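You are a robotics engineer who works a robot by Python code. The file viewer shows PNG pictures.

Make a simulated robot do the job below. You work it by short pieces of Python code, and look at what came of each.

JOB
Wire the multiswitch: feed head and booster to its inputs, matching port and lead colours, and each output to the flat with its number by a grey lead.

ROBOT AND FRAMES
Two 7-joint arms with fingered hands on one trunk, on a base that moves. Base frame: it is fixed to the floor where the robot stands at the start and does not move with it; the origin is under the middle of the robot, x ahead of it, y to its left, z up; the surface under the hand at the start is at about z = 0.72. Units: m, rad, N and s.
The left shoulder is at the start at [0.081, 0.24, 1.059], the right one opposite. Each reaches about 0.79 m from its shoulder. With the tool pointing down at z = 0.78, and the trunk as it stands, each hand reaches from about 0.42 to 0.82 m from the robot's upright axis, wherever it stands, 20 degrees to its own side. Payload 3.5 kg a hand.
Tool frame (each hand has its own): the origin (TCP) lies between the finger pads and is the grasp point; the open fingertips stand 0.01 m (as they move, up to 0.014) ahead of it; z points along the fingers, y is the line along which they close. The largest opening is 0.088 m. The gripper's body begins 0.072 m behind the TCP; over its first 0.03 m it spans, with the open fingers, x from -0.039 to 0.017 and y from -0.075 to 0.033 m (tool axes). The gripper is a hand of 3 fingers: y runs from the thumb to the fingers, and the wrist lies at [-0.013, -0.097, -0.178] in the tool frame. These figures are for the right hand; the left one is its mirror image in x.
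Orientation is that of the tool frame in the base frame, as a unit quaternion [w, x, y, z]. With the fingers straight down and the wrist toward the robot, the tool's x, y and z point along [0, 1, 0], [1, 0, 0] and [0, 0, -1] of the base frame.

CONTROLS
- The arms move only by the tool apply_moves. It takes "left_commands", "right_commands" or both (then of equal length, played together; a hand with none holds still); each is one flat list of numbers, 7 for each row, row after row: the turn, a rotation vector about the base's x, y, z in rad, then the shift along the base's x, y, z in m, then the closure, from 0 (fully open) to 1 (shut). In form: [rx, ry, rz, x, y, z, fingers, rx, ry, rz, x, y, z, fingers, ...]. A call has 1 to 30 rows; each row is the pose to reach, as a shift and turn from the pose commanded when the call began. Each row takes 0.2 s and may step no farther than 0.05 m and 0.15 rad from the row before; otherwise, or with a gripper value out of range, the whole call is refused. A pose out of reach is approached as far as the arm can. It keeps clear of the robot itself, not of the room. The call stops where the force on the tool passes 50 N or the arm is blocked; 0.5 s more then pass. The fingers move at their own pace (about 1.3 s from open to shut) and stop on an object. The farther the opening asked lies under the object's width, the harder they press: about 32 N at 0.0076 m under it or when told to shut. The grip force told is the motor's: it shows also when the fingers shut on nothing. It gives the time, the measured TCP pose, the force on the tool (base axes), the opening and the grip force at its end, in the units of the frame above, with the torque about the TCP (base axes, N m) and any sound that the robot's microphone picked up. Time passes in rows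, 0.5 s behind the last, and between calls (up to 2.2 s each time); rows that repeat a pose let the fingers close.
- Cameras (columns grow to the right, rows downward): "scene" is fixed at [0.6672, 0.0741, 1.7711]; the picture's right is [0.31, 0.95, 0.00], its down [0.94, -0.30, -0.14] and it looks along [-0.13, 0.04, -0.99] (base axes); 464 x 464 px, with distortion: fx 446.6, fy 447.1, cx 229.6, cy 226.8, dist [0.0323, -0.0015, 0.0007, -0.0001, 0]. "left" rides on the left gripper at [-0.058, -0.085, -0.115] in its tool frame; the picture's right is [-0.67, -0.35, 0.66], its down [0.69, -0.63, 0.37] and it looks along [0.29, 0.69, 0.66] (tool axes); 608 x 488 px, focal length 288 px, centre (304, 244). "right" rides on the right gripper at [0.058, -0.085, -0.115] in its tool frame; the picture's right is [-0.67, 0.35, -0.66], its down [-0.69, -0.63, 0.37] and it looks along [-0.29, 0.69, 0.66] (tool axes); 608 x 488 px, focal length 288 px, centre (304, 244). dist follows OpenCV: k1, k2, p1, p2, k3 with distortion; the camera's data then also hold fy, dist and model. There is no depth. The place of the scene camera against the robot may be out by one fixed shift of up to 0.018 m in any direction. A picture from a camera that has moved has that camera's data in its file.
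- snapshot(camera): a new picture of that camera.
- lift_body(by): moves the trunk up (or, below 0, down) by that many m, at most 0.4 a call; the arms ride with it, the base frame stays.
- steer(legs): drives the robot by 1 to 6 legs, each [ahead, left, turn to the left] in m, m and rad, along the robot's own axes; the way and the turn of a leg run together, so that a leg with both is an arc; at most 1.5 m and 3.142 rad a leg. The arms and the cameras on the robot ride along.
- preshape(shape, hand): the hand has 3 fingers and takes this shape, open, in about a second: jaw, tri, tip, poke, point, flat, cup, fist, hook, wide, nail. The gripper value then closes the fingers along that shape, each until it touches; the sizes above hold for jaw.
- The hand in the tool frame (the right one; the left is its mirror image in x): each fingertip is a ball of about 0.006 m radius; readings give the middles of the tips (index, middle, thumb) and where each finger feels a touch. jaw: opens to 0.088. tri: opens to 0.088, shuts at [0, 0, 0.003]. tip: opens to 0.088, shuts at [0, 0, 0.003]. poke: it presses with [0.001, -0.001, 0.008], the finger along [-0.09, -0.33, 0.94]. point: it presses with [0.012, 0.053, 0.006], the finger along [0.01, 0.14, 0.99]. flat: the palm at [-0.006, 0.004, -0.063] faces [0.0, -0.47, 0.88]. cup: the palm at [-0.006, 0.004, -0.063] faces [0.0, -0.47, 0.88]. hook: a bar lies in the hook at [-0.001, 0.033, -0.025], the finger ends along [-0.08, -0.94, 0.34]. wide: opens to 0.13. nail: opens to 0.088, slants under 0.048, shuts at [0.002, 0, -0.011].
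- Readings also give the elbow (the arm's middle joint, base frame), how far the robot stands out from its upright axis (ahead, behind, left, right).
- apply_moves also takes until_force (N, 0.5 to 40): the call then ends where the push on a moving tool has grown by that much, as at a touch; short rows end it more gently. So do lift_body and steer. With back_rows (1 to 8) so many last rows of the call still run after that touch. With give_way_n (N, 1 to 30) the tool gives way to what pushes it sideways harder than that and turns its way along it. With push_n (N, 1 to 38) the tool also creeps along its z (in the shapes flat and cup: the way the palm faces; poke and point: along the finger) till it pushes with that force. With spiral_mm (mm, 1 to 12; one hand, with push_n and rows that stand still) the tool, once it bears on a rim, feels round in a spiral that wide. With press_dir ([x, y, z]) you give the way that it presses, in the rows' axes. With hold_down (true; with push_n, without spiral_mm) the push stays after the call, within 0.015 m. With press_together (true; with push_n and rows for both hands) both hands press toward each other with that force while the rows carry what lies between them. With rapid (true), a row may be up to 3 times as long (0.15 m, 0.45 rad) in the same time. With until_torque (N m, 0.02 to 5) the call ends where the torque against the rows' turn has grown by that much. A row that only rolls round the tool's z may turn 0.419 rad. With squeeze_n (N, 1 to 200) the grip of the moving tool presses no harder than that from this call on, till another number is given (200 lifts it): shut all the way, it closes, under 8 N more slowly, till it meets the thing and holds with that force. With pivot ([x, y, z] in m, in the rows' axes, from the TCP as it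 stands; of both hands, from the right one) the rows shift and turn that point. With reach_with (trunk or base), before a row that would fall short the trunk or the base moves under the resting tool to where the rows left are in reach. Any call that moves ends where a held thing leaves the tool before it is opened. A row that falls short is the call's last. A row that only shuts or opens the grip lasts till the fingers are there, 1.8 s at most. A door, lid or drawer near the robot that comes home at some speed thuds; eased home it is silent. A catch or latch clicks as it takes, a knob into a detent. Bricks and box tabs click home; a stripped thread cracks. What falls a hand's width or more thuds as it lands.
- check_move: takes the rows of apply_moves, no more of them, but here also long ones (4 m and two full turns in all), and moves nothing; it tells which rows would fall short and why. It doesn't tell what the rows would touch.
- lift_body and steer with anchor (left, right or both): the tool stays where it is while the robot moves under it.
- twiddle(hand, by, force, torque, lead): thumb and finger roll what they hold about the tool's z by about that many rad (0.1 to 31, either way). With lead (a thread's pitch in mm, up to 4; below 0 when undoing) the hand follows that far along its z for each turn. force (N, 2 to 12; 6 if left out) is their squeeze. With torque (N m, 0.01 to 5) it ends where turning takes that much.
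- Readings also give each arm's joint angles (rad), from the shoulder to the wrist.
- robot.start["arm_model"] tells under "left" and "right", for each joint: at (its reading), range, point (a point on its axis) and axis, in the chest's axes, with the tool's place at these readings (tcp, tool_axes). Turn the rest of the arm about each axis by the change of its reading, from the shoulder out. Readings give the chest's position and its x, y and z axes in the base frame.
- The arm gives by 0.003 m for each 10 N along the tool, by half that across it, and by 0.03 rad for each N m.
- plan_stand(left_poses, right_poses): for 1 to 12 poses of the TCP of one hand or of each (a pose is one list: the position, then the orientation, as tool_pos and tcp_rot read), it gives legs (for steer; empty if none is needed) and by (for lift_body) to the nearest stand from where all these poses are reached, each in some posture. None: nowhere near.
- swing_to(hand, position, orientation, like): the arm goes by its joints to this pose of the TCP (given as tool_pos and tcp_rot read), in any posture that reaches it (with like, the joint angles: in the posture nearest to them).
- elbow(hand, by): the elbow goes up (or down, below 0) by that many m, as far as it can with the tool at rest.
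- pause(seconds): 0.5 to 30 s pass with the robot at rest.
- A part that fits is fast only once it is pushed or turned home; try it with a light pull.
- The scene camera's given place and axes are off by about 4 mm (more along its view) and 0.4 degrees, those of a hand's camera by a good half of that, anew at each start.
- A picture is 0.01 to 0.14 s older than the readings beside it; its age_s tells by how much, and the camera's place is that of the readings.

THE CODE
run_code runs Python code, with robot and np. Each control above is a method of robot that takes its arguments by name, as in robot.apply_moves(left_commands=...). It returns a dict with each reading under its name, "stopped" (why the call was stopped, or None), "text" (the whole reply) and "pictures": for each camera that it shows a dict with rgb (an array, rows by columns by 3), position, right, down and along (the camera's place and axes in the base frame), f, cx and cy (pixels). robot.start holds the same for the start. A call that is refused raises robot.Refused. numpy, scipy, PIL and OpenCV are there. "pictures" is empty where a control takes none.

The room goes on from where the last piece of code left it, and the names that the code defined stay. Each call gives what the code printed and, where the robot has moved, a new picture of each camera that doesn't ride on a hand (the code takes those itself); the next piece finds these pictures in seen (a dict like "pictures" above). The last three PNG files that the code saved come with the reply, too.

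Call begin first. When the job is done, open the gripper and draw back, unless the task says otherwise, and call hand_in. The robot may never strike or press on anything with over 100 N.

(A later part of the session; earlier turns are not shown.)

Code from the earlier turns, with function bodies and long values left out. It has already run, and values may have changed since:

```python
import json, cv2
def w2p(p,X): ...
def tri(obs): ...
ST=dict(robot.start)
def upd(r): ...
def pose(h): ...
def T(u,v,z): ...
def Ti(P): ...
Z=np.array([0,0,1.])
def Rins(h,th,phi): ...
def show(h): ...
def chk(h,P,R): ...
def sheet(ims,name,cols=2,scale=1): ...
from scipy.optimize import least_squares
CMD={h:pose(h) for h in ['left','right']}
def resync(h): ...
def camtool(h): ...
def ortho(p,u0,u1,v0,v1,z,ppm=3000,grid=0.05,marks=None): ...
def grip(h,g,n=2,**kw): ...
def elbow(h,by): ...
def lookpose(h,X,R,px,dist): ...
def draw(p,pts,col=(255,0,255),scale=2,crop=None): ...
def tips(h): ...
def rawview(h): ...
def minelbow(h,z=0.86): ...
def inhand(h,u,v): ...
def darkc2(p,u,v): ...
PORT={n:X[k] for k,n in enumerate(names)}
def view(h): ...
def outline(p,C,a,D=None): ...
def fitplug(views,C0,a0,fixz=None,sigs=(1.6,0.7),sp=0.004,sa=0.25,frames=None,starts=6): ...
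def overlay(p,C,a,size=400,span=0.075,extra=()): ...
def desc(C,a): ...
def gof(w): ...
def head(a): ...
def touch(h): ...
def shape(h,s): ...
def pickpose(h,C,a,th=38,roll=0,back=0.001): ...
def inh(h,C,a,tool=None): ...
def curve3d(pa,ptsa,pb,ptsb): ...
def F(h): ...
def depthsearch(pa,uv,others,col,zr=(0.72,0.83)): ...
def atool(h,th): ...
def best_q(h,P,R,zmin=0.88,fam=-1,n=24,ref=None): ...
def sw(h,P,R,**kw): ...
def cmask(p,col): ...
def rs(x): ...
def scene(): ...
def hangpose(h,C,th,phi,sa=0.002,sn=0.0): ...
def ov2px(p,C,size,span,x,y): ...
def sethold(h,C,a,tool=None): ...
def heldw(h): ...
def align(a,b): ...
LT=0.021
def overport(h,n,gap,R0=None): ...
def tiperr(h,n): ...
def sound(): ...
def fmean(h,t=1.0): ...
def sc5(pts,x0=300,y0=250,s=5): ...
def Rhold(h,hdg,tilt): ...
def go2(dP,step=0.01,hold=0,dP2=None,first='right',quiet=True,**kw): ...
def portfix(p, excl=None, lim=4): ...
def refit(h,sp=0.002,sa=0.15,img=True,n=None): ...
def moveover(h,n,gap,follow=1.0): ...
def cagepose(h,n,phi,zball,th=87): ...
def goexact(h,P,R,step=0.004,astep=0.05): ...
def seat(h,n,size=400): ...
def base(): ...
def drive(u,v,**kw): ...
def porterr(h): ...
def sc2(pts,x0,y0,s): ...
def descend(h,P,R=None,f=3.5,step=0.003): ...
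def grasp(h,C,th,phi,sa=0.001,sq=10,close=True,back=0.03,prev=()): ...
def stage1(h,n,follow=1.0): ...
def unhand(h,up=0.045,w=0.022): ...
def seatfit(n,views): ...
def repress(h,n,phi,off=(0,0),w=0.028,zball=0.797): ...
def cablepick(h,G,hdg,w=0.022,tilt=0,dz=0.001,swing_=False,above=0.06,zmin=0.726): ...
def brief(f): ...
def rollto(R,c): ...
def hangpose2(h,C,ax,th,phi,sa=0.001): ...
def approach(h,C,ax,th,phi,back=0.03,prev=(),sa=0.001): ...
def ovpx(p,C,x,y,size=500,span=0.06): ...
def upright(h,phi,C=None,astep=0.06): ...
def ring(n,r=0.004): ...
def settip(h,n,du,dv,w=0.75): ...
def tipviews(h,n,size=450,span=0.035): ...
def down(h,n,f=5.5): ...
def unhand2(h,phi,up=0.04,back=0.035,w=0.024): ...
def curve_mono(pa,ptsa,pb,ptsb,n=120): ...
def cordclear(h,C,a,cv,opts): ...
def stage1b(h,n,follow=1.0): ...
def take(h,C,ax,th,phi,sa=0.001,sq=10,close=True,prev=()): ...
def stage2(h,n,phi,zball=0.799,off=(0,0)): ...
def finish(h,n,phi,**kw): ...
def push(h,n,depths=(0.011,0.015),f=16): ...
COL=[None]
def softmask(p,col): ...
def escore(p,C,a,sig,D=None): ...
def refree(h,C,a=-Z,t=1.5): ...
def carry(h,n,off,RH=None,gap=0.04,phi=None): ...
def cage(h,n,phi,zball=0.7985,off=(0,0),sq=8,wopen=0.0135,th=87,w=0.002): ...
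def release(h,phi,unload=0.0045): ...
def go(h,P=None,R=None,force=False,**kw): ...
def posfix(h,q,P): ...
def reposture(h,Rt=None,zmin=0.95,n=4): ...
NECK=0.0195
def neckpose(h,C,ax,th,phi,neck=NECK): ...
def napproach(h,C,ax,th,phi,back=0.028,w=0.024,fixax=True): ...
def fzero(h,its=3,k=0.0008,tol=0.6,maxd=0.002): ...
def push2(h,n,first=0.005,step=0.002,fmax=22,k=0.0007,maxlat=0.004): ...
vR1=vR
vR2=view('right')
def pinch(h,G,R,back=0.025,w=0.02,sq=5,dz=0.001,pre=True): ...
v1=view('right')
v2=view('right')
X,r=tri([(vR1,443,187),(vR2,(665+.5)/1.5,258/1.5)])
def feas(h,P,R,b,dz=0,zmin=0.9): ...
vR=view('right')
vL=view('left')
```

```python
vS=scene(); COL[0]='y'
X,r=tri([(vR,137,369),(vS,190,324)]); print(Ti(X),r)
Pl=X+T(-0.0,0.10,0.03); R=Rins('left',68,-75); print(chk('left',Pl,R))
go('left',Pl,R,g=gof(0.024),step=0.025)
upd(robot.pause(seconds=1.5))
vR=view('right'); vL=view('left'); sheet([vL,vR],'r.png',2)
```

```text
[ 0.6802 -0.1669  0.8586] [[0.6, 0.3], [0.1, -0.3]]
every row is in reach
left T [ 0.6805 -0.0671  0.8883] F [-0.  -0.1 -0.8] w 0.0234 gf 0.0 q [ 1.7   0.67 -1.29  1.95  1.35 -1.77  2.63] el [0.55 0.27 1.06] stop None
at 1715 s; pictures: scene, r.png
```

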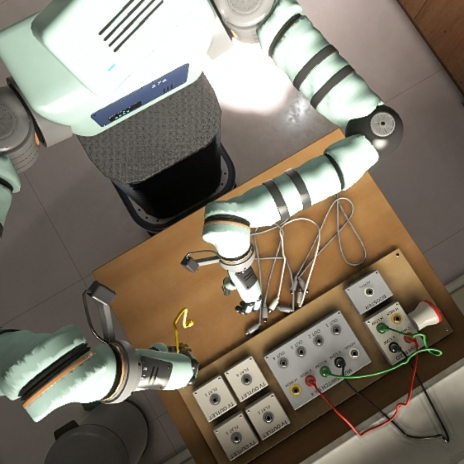

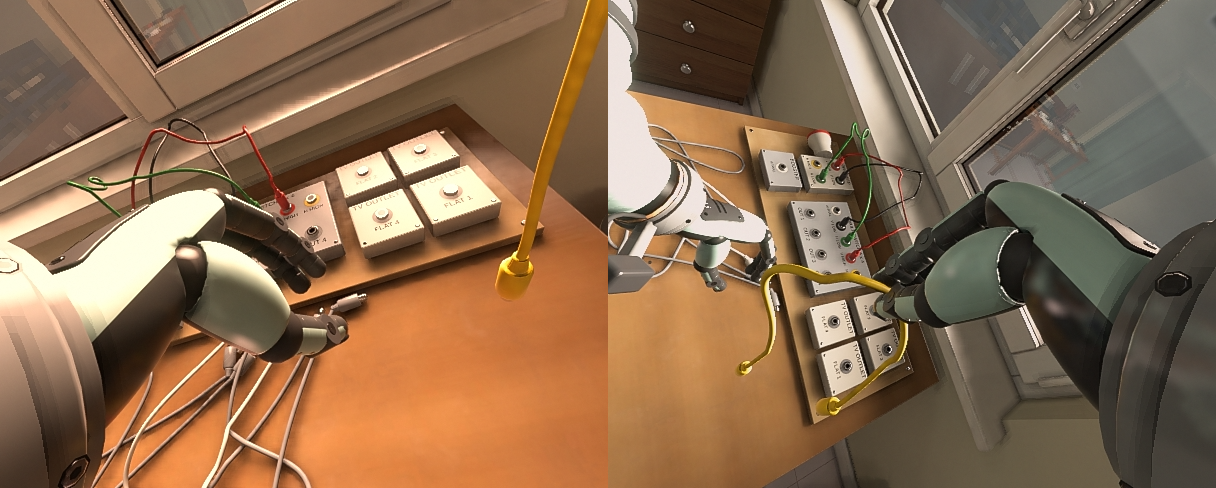

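```python
vL=portfix(vL); vR=portfix(vR)
X,r=tri([(vR,137,369),(vL,514,278)]); print(Ti(X),r)
C,a,sc=fitplug([vL,vR],X,-Z,starts=6,sp=0.004,sa=0.2); print(desc(C,a),sc)
cv=[]
for uv in [(527,238),(537,195),(550,150),(565,100),(580,50),(596,5)]:
    X,c=depthsearch(vL,uv,[vR],'y',(0.86,1.06)); cv.append(X); print(uv,Ti(X),round(c,1))
sheet([overlay(v,C,a,450,0.07,cv) for v in (vL,vR)],'r.png',2)
cordclear('left',C,a,cv,[(70,-75),(76,-75),(82,-75)])
```

```text
[ 0.6779 -0.1678  0.8578] [[-0.5, 0.5], [-1.2, -0.7]]
C [ 0.6761 -0.1662  0.8601] head 3.1 pitch -88.5 6.831261495550304
(527, 238) [ 0.6748 -0.1657  0.897 ] -0.9
(537, 195) [ 0.6763 -0.1654  0.9215] -0.5
(550, 150) [ 0.7562 -0.2333  0.86  ] -0.8
(565, 100) [ 0.7666 -0.2418  0.8865] -1.4
(580, 50) [ 0.7595 -0.2354  0.9195] -0.9
(596, 5) [ 0.7529 -0.2307  0.942 ] -0.7
70 -75 [[12, 0, -30], [20, 3, -53], [79, 60, 36], [99, 69, 15], [103, 65, -19], [105, 60, -42]] every row is in reach
76 -75 [[8, 0, -32], [14, 3, -55], [82, 60, 27], [99, 69, 4], [100, 65, -30], [99, 60, -53]] every row is in reach
82 -75 [[4, 0, -32], [8, 3, -56], [84, 60, 18], [99, 69, -6], [96, 65, -40], [93, 60, -63]] every row is in reach
at 1715 s; pictures: scene, r.png
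```

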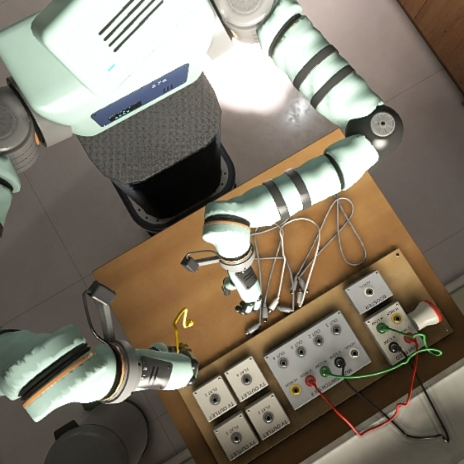

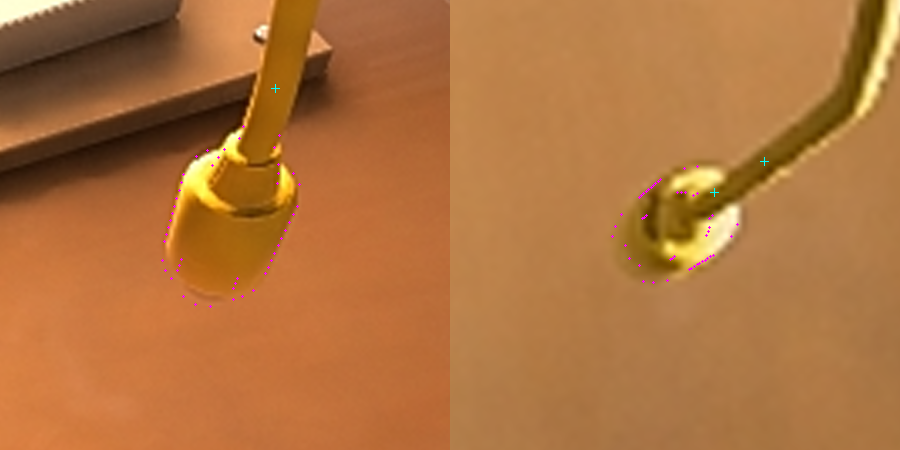

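```python
C,a,e=napproach('left',C,a,73,-75)
```

```text
C [ 0.6742 -0.1626  0.8589] head 64.3 pitch -88.2 6.8
C [ 0.6762 -0.1662  0.859 ] head 6.6 pitch -85.2 6.8 inhand c [ 0.9  1.  23.2] th 73.3 yaw 3.3
neck err (tool mm) [-4.7 -1.4  1.5]
at 1721 s; pictures: scene, r.png
```

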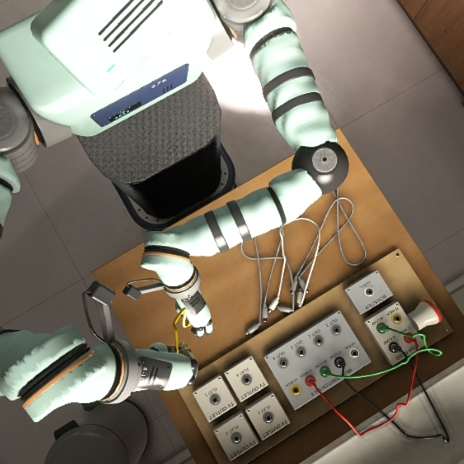

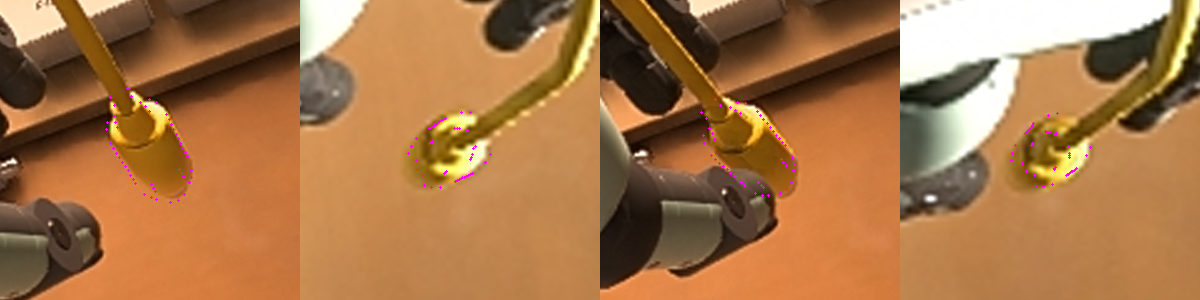

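```python
def neckerr(h,C,a):
    R=CMD[h][1]; return (C-NECK*a-R@np.array([0,0.0012,0.003]))-pose(h)[0]
h='left'; ims=[]
for it in range(3):
    C,a,im=refree(h,C,a,t=1.0); e=neckerr(h,C,a); print(np.round(CMD[h][1].T@e*1000,1)); ims+=im
sheet(ims,'r.png',4)
```

```text
C [ 0.675  -0.1661  0.86  ] head 12.1 pitch -81.3 7.5
[-4.7 -3.8  0.6]
C [ 0.6745 -0.1657  0.8617] head 14.8 pitch -81.4 7.2
[-4.8 -4.2 -1.1]
C [ 0.674  -0.1658  0.8624] head 17.6 pitch -80.6 7.2
[-5.1 -4.8 -1.7]
at 1724 s; pictures: scene, r.png
```

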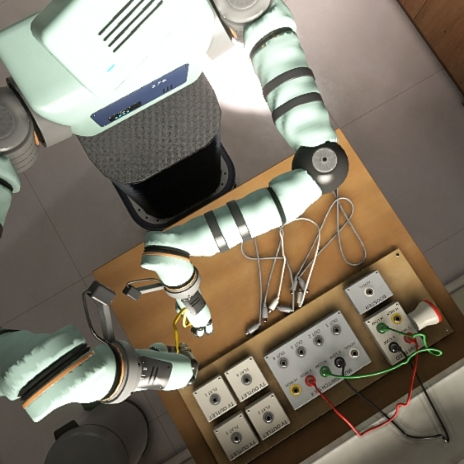

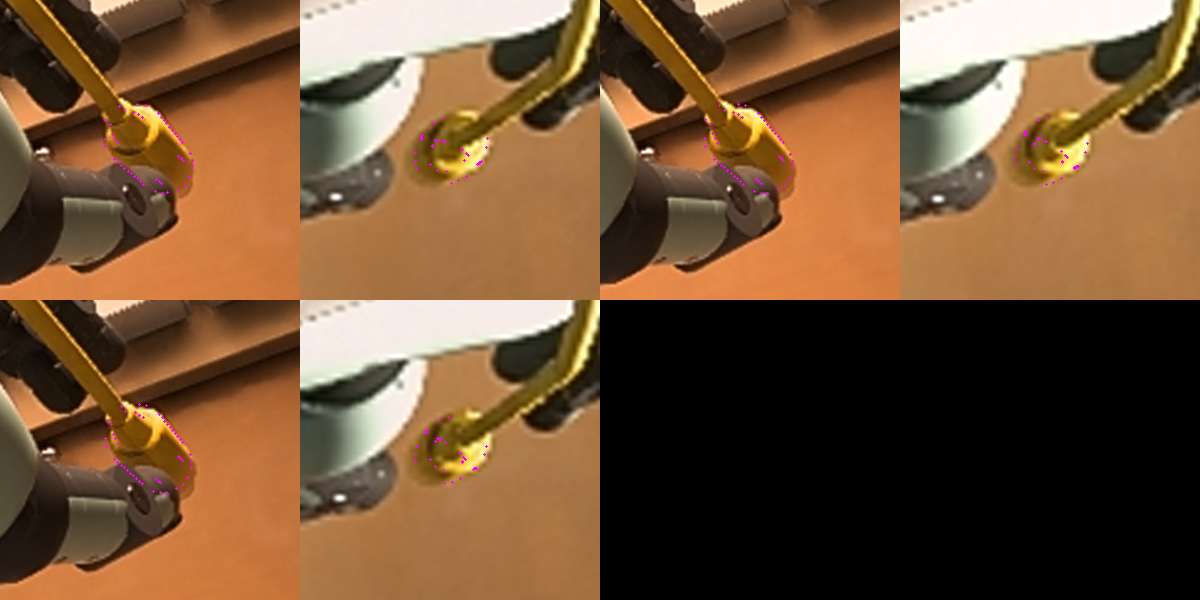

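```python
C=T(0.6761,-0.1662,0.8595); a=-Z.copy(); e=neckerr(h,C,a); print(np.round(CMD[h][1].T@e*1000,1))
go(h,CMD[h][0]+e,step=0.002,hold=3,quiet=True,k=0)
v0=[view('left'),view('right')]; print(np.round(CMD[h][1].T@neckerr(h,C,a)*1000,1))
grip(h,gof(0.010),n=3); v1=[view('left'),view('right')]
grip(h,gof(0.002),n=4,squeeze_n=7); print(ST[h+'_gripper_width'],ST[h+'_finger_force'],touch(h),ST[h+'_fingertips'])
v2=[view('left'),view('right')]
sheet([overlay(v[k],C,a,350,0.07) for k in (0,1) for v in (v0,v1,v2)],'r.png',3)
```

```text
[-5.1  0.1  1.1]
[-0.   1.3 -1.1]
0.0064 5.3 [-, [0.0037, 0.0051, 0.0048], [0.0012, 0.0001, 0.0012]] [[-0.0069, 0.006, 0.0018], [0.0076, 0.008, 0.0015], [-0.0013, -0.0054, 0.0011]]
at 1728 s; pictures: scene, r.png
```

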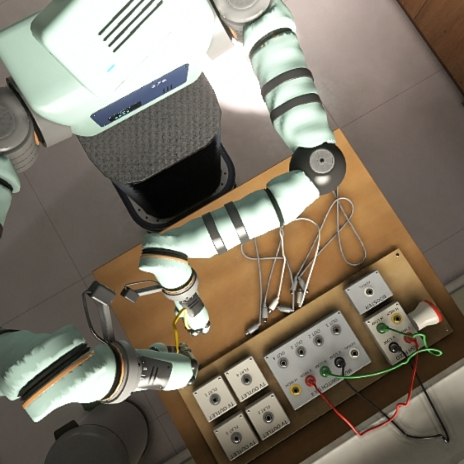

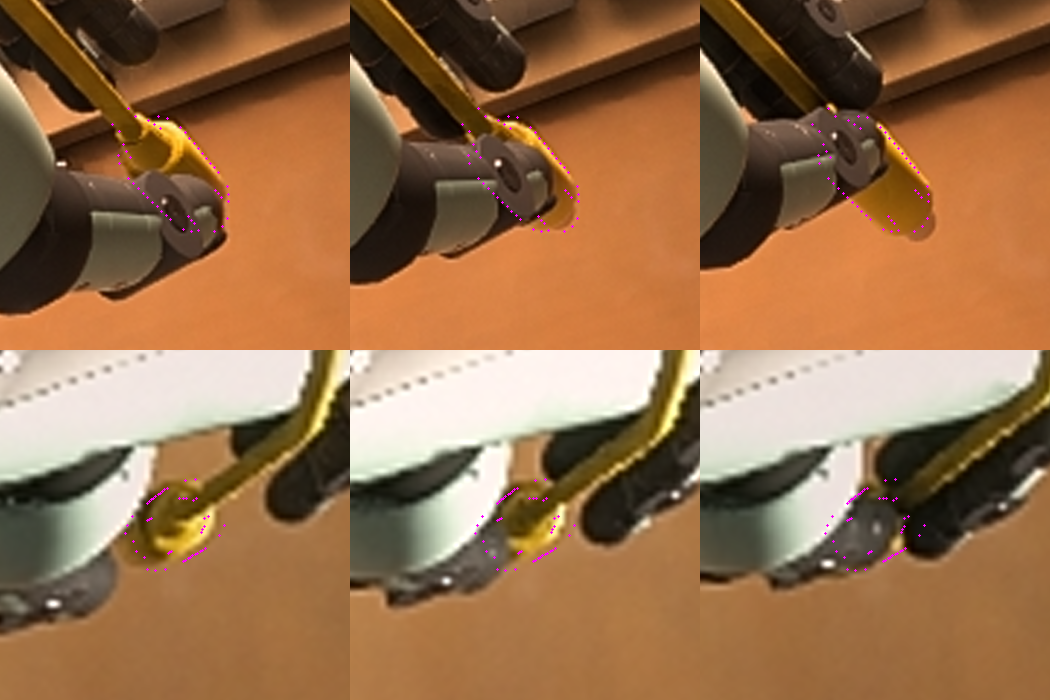

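```python
sethold('left',C,a)
go('left',CMD['left'][0]+0.02*Z,step=0.01,quiet=True)
Cw=heldw('left')[0]
P=Cw+T(0.0,-0.13,0.20); R=Rins('right',50,110); print(chk('right',P,R))
go('right',P,R,step=0.01,astep=0.06,quiet=True,hold=2)
print(F('left'),touch('left'),ST['left_fingertips'],ST['left_gripper_width'])
ims=refit('left',sp=0.002,sa=0.12)
sheet(ims+[cv2.resize(view(k)['rgb'],(500,400)) for k in ('left','right')],'r.png',2)
```

```text
every row is in reach
[-0.4 -0.5 -0.8] [[-0.0022, 0.0031, 0.0039], [0.0043, 0.0048, 0.0051], [0.0004, -0.0002, 0.003]] [[-0.0074, 0.0048, 0.0017], [0.0077, 0.0067, 0.0029], [-0.0013, -0.0054, 0.0011]] 0.0037
inhand c [ 6.1 -0.8 20.9] th 72.3 yaw -7.4 5.9 None 1
at 1739 s; pictures: scene, r.png
```

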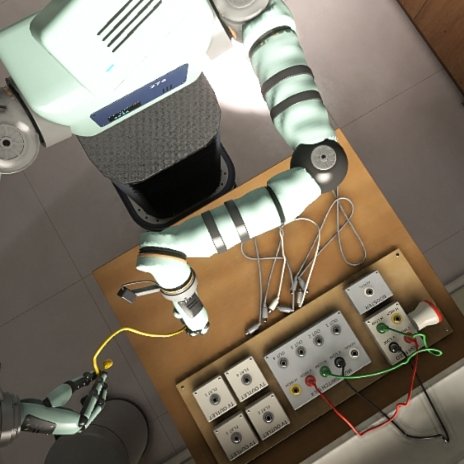

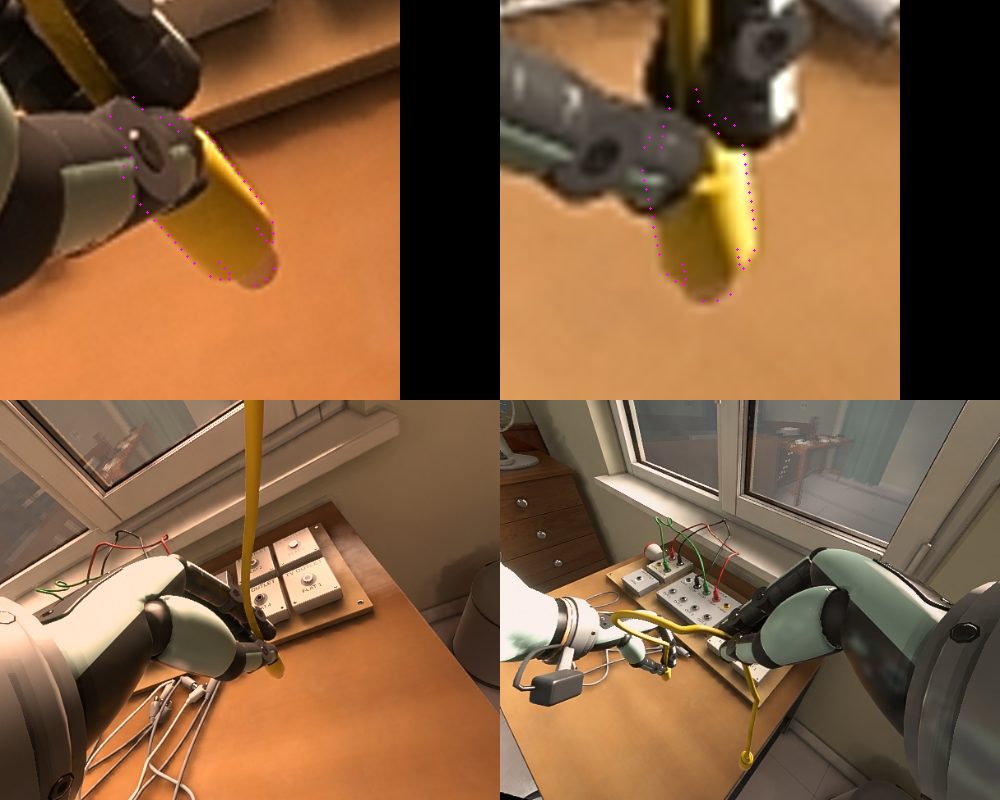

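```python
drive(0.21,-0.05)
upd(robot.lift_body(by=-0.06,anchor='both')); resync('left'); resync('right')
upright('left',-62)
Cw=heldw('left')[0]; d=PORT['hh']+T(-0.05,-0.03,0.085)-Cw; print(Ti(d))
go2(d,step=0.012,first='left',hold=2)
show('left'); show('right'); print(touch('left'))
vL=portfix(view('left')); vR=portfix(view('right')); sheet([vL,vR],'r.png',2)
```

```text
base [ 0.2091 -0.0513  0.216 ] None
[ 0.1352  0.1111 -0.0327]
left T [ 0.8672 -0.0796  0.8677] F [ 0.5 -0.3 -0.6] w 0.0004 gf 0.8 q [ 2.27  0.58 -1.74  1.54  1.58 -1.56  2.66] el [0.63 0.18 1.1 ] stop None
right T [ 0.8718 -0.2089  1.0491] F [ 0.7 -0.3 -0.7] w 0.0 gf 4.6 q [ 1.74  1.06 -0.6   1.24  2.29 -1.62  1.  ] el [ 0.6  -0.45  1.02] stop None
[-, [0.0041, 0.004, 0.006], [0.0013, -0.0019, 0.0052]]
at 1753 s; pictures: scene, r.png
```

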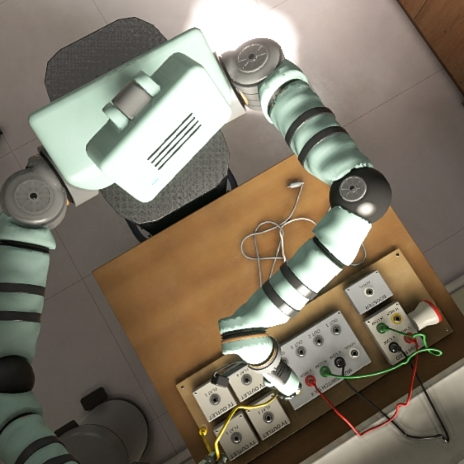

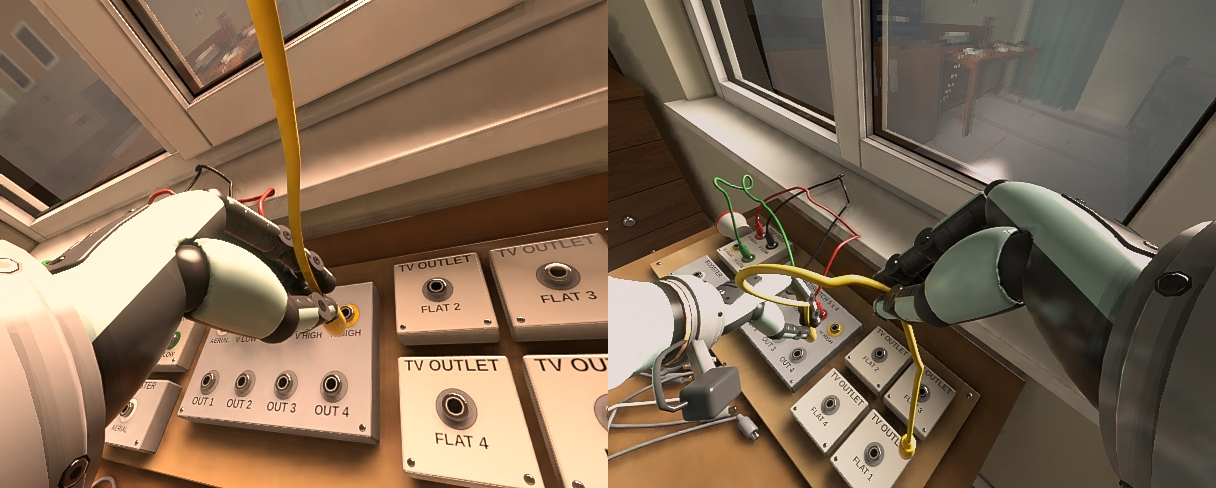

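```python
Cw=heldw('left')[0]; d=PORT['hh']+T(-0.032,-0.003,0.045)-Cw
go2(d,step=0.01,first='left',hold=2,dP2=d+T(0.0,0.01,-0.02))
print(touch('left'),ST['left_fingertips'],ST['left_finger_force'],F('left'))
va=portfix(view('left')); vb=portfix(view('right')); C,a=heldw('left')
C2,a2,sc=fitplug([va,vb],C,a,starts=6,sp=0.003,sa=0.15); print(inh('left',C2,a2),sc,desc(C2,a2),va.get('nfix'),vb.get('nfix'))
sheet([overlay(v,C2,a2,600,0.06) for v in (va,vb)],'r.png',2)
```

```text
[-, [0.0041, 0.0047, 0.0052], [0.0008, -0.0019, 0.0054]] [[-0.006, 0.0052, 0.0041], [0.0065, 0.0068, 0.0043], [-0.0012, -0.0072, 0.0027]] 0.4 [ 0.   0.1 -0.5]
inhand c [ 7.  -0.7 18.4] th 66.6 yaw -4.0 5.806113537979612 C [ 0.8865 -0.0491  0.8099] head 91.4 pitch -83.6 5 5
at 1758 s; pictures: scene, r.png
```

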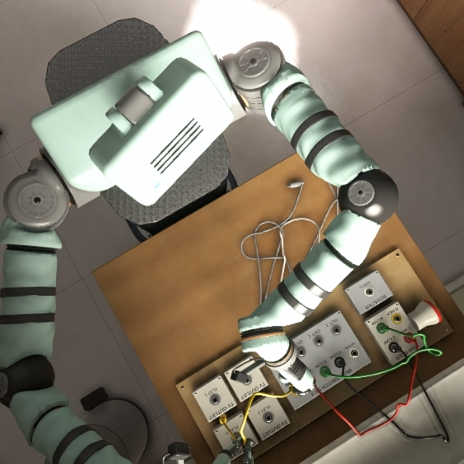

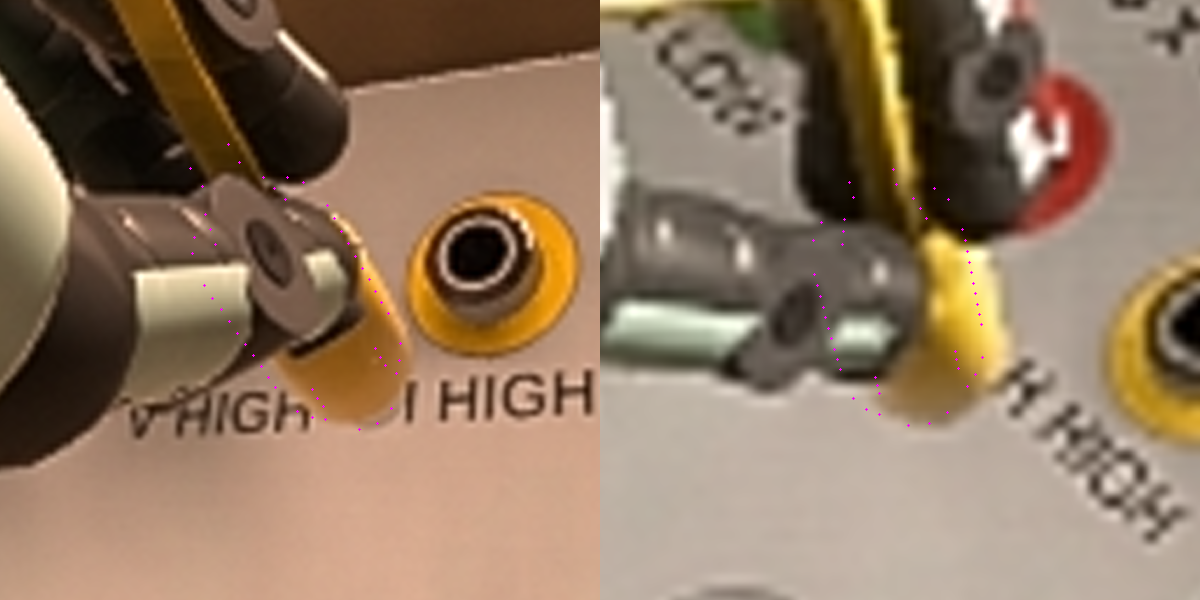

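```python
res=[]
for col in ('y',None):
  COL[0]=col
  for d,da in [((0,0,0),(0,0,0)),((0.002,0,0),(0.1,0.1,0)),((0.003,0,0),(0.1,0.2,0))]:
    C3,a3,sc=fitplug([va,vb],C2+T(*d),a2+T(*da),starts=3,sp=0.003,sa=0.2); print(col,inh('left',C3,a3),round(sc,2),desc(C3,a3)); res.append((sc,C3,a3))
COL[0]='y'
sheet([overlay(v,r[1],r[2],400,0.05) for r in res for v in (va,vb)],'r.png',4)
```

```text
y inhand c [ 6.4 -0.6 17.1] th 66.5 yaw -3.7 5.96 C [ 0.8866 -0.0492  0.8112] head 89.5 pitch -83.4
y inhand c [ 7.  -0.4 18.2] th 65.7 yaw -1.5 5.91 C [ 0.8868 -0.0489  0.8101] head 79.5 pitch -81.4
y inhand c [ 7.  -1.2 21.1] th 57.1 yaw 7.0 5.92 C [ 0.8868 -0.0499  0.8072] head 77.7 pitch -69.3
None inhand c [ 6.1 -1.1 18.3] th 72.7 yaw -0.8 5.55 C [ 0.8865 -0.05    0.8102] head 26.3 pitch -83.6
None inhand c [ 6.3 -0.7 18.4] th 72.4 yaw 0.1 5.49 C [ 0.8869 -0.0497  0.81  ] head 28.7 pitch -82.8
None inhand c [ 5.7  3.1 21.5] th 58.5 yaw 13.9 5.19 C [ 0.8911 -0.0489  0.8077] head 63.5 pitch -65.0
at 1758 s; pictures: r.png
```

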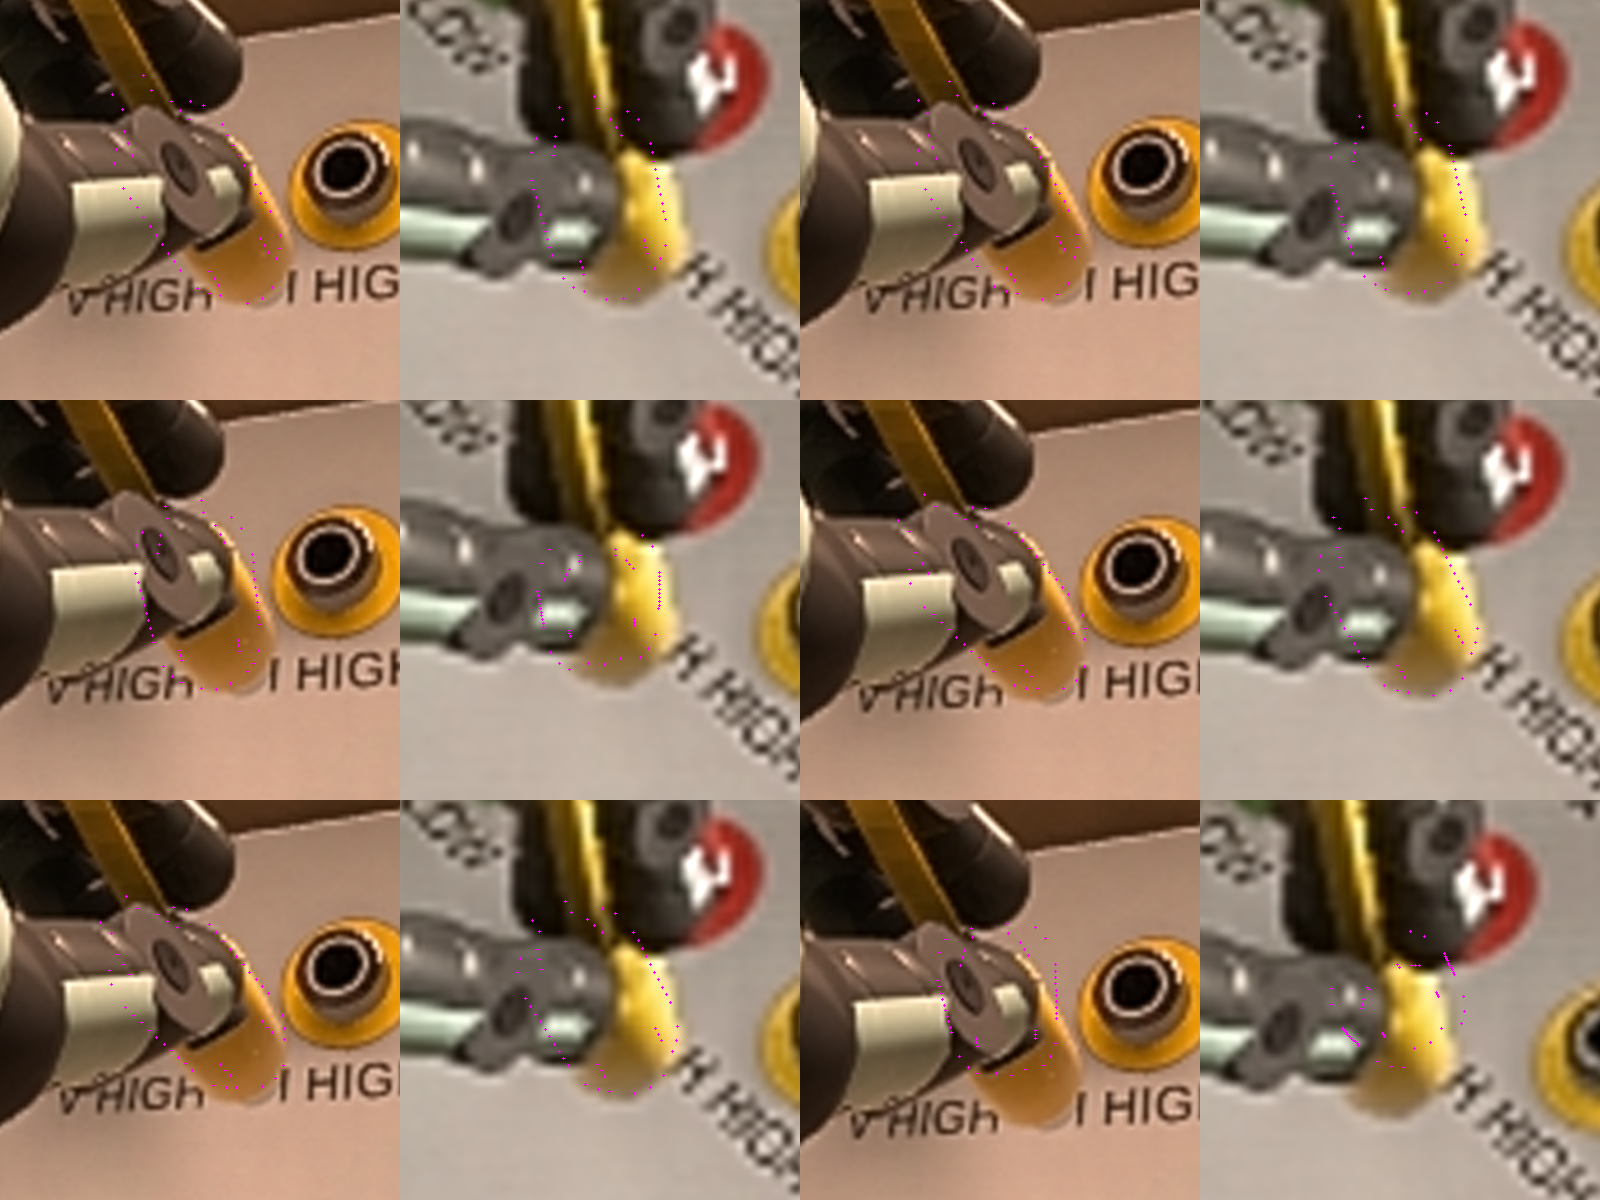

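```python
def zoom(views,X,size=640,span=0.04):
    ZM[:]=[(v,X.copy(),size,span) for v in views]; ims=[]
    for v in views:
        im=overlay(v,X,None,size,span).copy()
        for k in range(0,size,80):
            cv2.putText(im,str(k),(k+1,10),0,0.35,(0,255,255),1); cv2.putText(im,str(k),(0,k+4),0,0.35,(0,255,255),1)
            for j in range(0,size,80): cv2.circle(im,(k,j),1,(0,255,255),-1)
        ims.append(im)
    sheet(ims,'z.png',len(ims))
ZM=[]
zoom([va,vb],C2)
```

```text
at 1758 s; pictures: z.png
```

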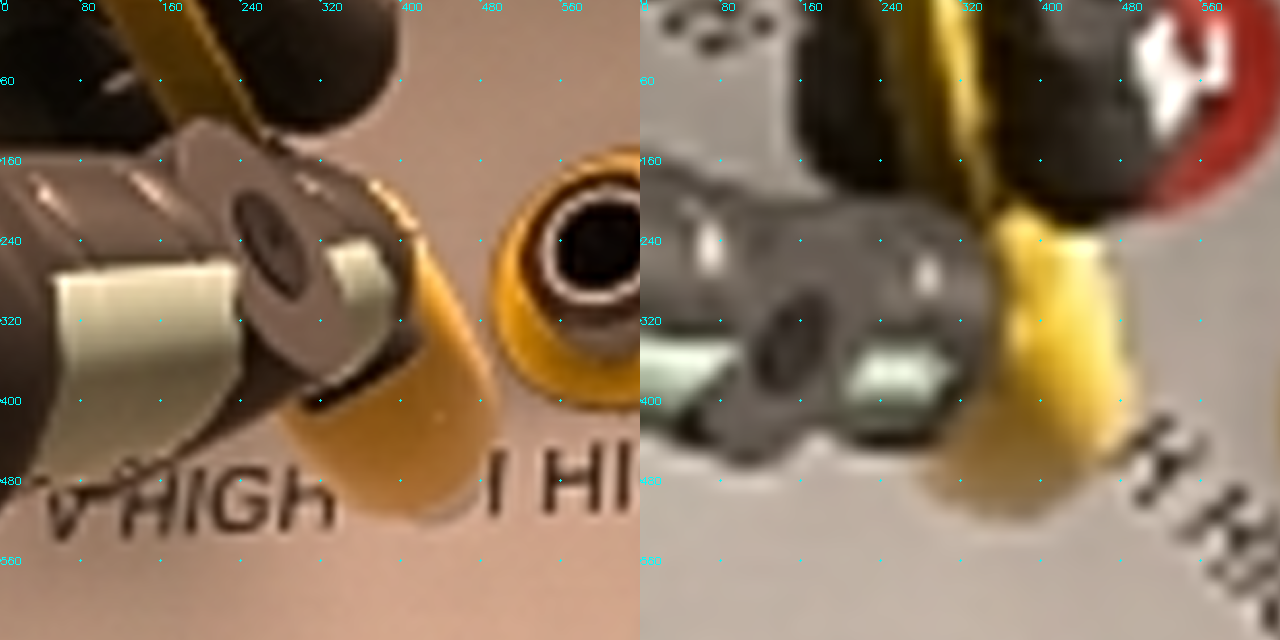

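```python
from scipy.spatial import ConvexHull
def zpx(x,y):
    k=int(x//ZM[0][2]); v,X,size,span=ZM[k]; _,u,w=ovpx(v,X,x-k*size,y,size,span); return k,np.array([u,w])
def hulld(v,C,a,s0,s1,r,q):
    e1=np.cross(a,[0.3,0.9,0.1]); e1/=np.linalg.norm(e1); e2=np.cross(a,e1); t=np.linspace(0,2*np.pi,48,endpoint=False)
    ring_=r*(np.outer(np.cos(t),e1)+np.outer(np.sin(t),e2)); P=w2p(v,np.vstack([C+s0*a+ring_,C+s1*a+ring_])); eq=ConvexHull(P).equations
    return (q@eq[:,:2].T+eq[:,2]).max(1)
def clickfit(C0,a0,bar,tip=(),axis=(),neck=None,sp=0.004,sa=0.2,sn=0.0012):
    e1=np.cross(a0,[1,0,0]); e1/=np.linalg.norm(e1); e2=np.cross(a0,e1)
    B=[zpx(*p) for p in bar]; Tp=[zpx(*p) for p in tip]; A=[zpx(*p) for p in axis]
    def get(x): a=a0+x[3]*e1+x[4]*e2; return C0+x[:3]*0.01,a/np.linalg.norm(a)
    def f(x):
        C,a=get(x); out=[x[:3]*0.01/sp,x[3:]/sa]
        for k in range(len(ZM)):
            v=ZM[k][0]
            q=np.array([p for j,p in B if j==k])
            if len(q): out.append(hulld(v,C,a,-0.012,0.012,0.007,q)/0.4)
            q=np.array([p for j,p in Tp if j==k])
            if len(q): out.append(hulld(v,C,a,0.012,0.021,0.004,q)/0.4)
            for j,p in A:
                if j==k:
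                    p0,p1=w2p(v,C),w2p(v,C-0.03*a); d=(p1-p0)/np.linalg.norm(p1-p0); out.append([(d[0]*(p-p0)[1]-d[1]*(p-p0)[0])/1.0])
        if neck is not None: out.append((C-0.018*a-neck)/sn)
        return np.concatenate(out)
    s=least_squares(f,np.zeros(5),loss='soft_l1',diff_step=None); C,a=get(s.x)
    J=s.jac; cov=np.linalg.inv(J.T@J); G=np.c_[np.eye(3)*0.01,LT*e1,LT*e2]; sd=np.sqrt(np.diag(G@cov@G.T))
    print(desc(C,a),'rms %.2f'%np.sqrt(np.mean(s.fun**2)),'tip sd',np.round(sd*1000,1)); return C,a
def neckpt(h):
    P,R=pose(h); t=np.array(ST[h+'_fingertips']); return P+R@((t[0]+t[1])/4+t[2]/2+np.array([0,0.0005,0]))
bar=[(415,228),(445,285),(472,335),(495,395),(492,440),(455,495),(410,517),(365,508),(330,480),(300,445),(280,415),(1108,255),(1120,310),(1133,380),(1122,445),(1085,490),(1020,520),(965,505),(925,470)]
C3,a3=clickfit(C2,a2,bar,tip=[(450,518),(472,505)]); print(inh('left',C3,a3),Ti(C3-0.018*a3-neckpt('left'))*1000)
C4,a4=clickfit(C2,a2,bar,tip=[(450,518),(472,505)],neck=neckpt('left')); print(inh('left',C4,a4))
sheet([overlay(v,C_,a_,400,0.05) for C_,a_ in ((C3,a3),(C4,a4)) for v in (va,vb)],'r.png',4)
```

```text
C [ 0.8893 -0.0477  0.8024] head 73.8 pitch -81.5 rms 0.77 tip sd [0.4 0.6 0.9]
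inhand c [ 9.1  1.5 25.8] th 66.4 yaw -0.9 [ 2.049   1.7681 -6.0546]
C [ 0.8889 -0.0482  0.8034] head 71.5 pitch -81.7 rms 1.14 tip sd [0.4 0.7 1. ]
inhand c [ 8.6  1.  24.9] th 66.8 yaw -0.8
at 1758 s; pictures: r.png
```

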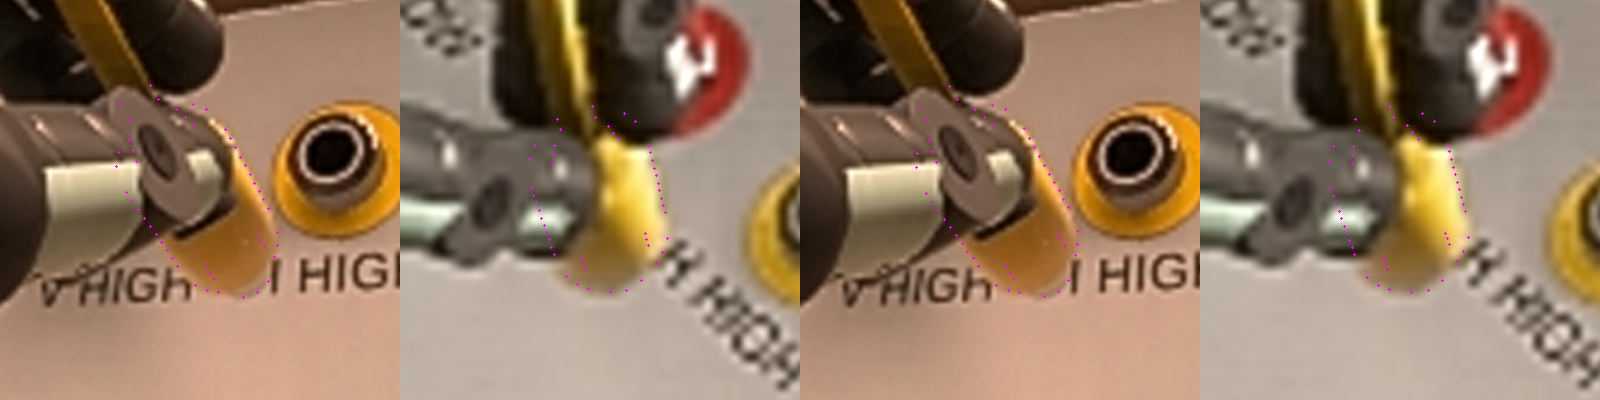

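```python
sethold('left',C3,a3)
C,a=heldw('left'); d=PORT['hh']+0.003*Z-(C+LT*a); print(Ti(d))
go2(d-d[2]*Z,step=0.006,first='left',until_force=3,hold=0)
go2(d[2]*Z,step=0.004,first='left',hold=3)
print(tiperr('left','hh'),F('left'),touch('left'))
va=portfix(view('left')); vb=portfix(view('right')); C,a=heldw('left')
zoom([va,vb],PORT['hh']+0.012*Z); sheet([overlay(v,C,a,400,0.05,ring('hh')) for v in (va,vb)],'r.png',2)
```

```text
[ 0.0287 -0.0036 -0.0174]
(array([-0.8, -1.3,  2.5]), 8.5) [ 0.2  0.3 -0.2] [-, [0.004, 0.0047, 0.0061], [0.001, -0.002, 0.0047]]
at 1764 s; pictures: scene, z.png, r.png
```

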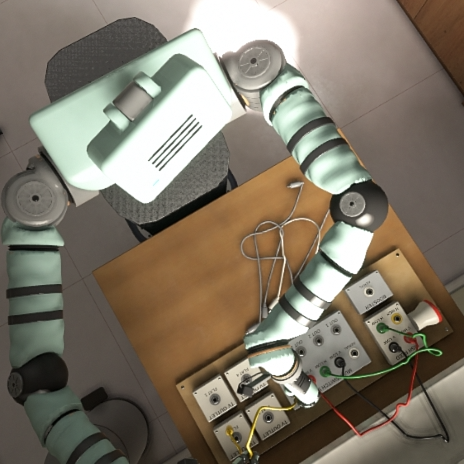

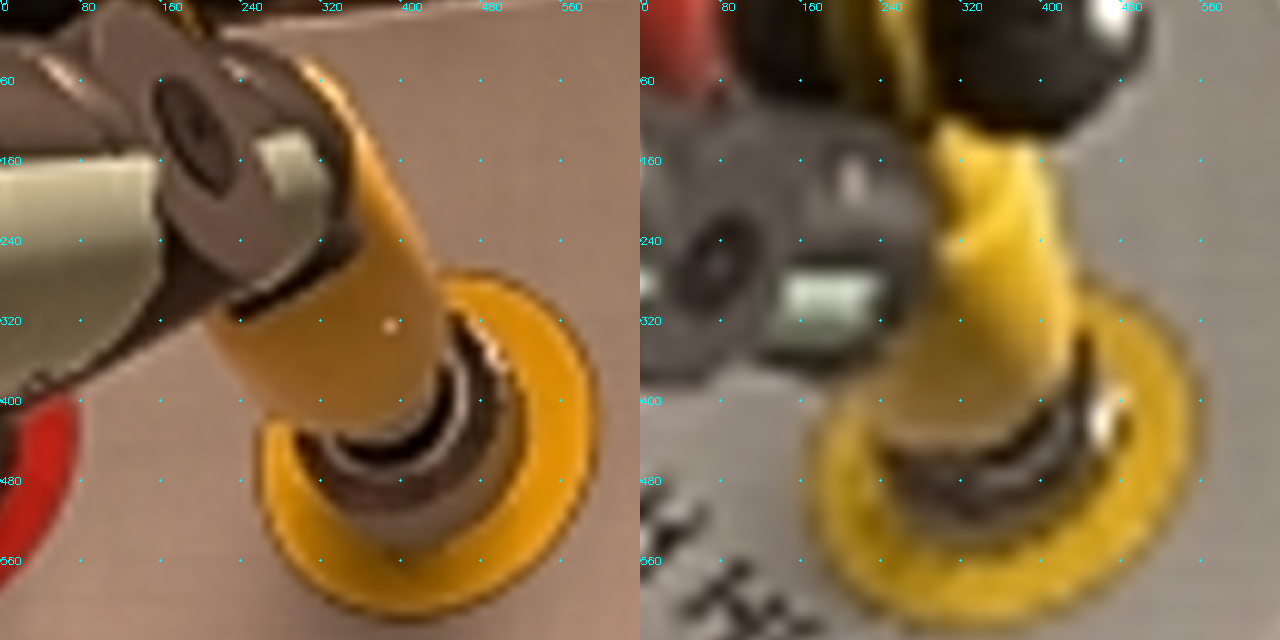

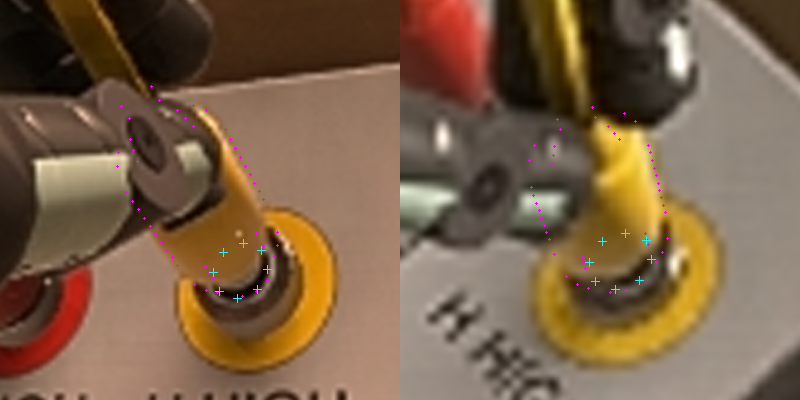

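```python
r=go2(-0.007*Z,step=0.001,until_force=3,first='left',dP2=np.zeros(3),hold=0); print(tiperr('left','hh'),sound(),Ti(pose('left')[0]),np.round(Ti(fmean('left',0.6)),1),touch('left'))
va=portfix(view('left')); vb=portfix(view('right')); zoom([va,vb],PORT['hh']+0.012*Z)
```

```text
(array([-1. ,  0.2, -4.2]), 8.6) [] [ 0.9135 -0.0544  0.8048] [-1.4 -0.6  1.3] [-, [0.0046, 0.0053, 0.0081], [0.0002, -0.0016, 0.0041]]
at 1767 s; pictures: scene, z.png
```

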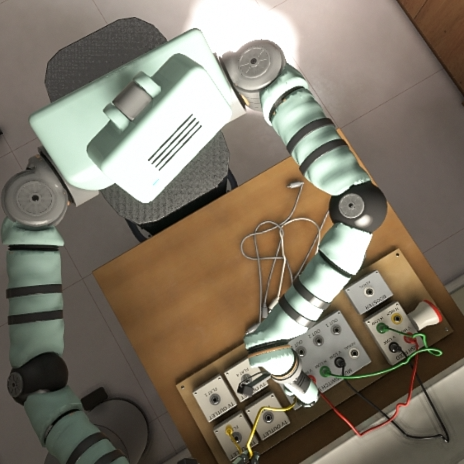

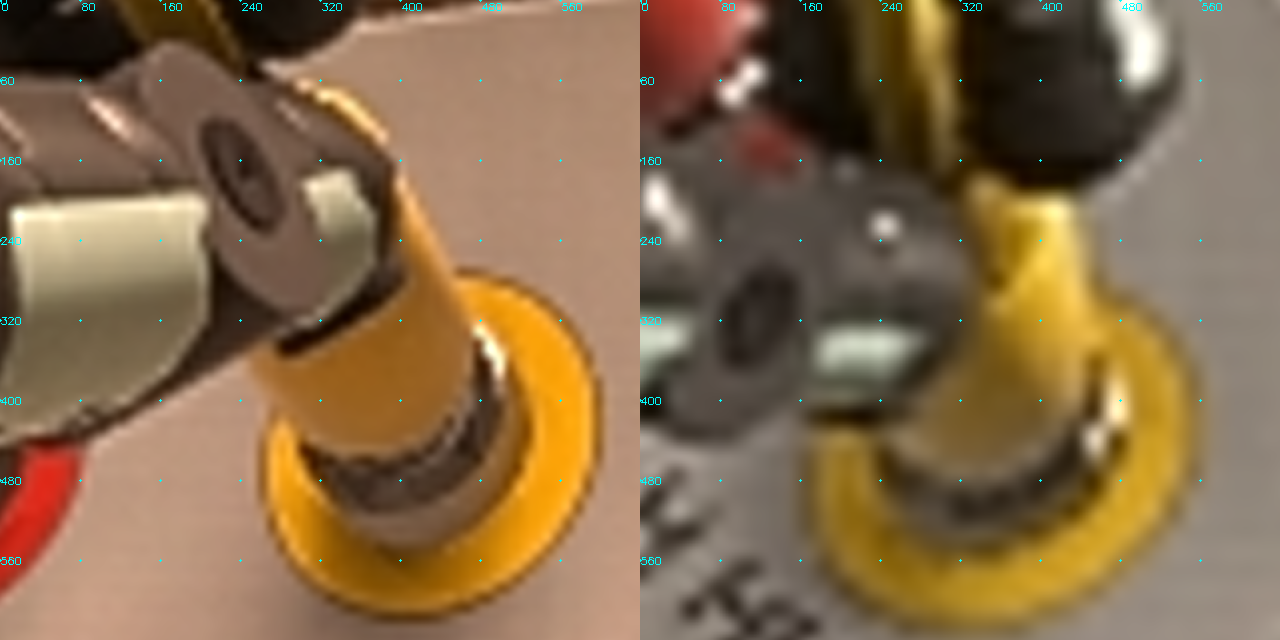

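```python
def standup(h,n,phi,th=85,dz=-0.001):
    N=neckpt(h); R=Rins(h,th,phi); t=np.array(ST[h+'_fingertips']); c=(t[0]+t[1])/4+t[2]/2+np.array([0,0.0005,0])
    X=PORT[n].copy(); X[2]=N[2]+dz; print('neck',np.round(Ti(N-PORT[n])*1000,1))
    go(h,X-R@c,R,step=0.001,astep=0.03,hold=2,quiet=True)
    print('neck',np.round(Ti(neckpt(h)-PORT[n])*1000,1),np.round(Ti(fmean(h,0.6)),1),touch(h),ST[h+'_fingertips'],ST[h+'_finger_force'])
standup('left','hh',-62)
va=portfix(view('left')); vb=portfix(view('right')); zoom([va,vb],PORT['hh']+0.015*Z,span=0.05)
```

```text
neck [-4.3 -7.1 40.3]
neck [-0.4  0.1 38.9] [0.7 0.  1.1] [[-0.003, 0.0036, 0.0045], [0.0028, 0.0038, 0.0047], [0.0004, -0.0017, 0.0043]] [[-0.006, 0.0052, 0.0041], [0.0065, 0.0068, 0.0043], [-0.0012, -0.0072, 0.0027]] 1.1
at 1771 s; pictures: scene, z.png
```

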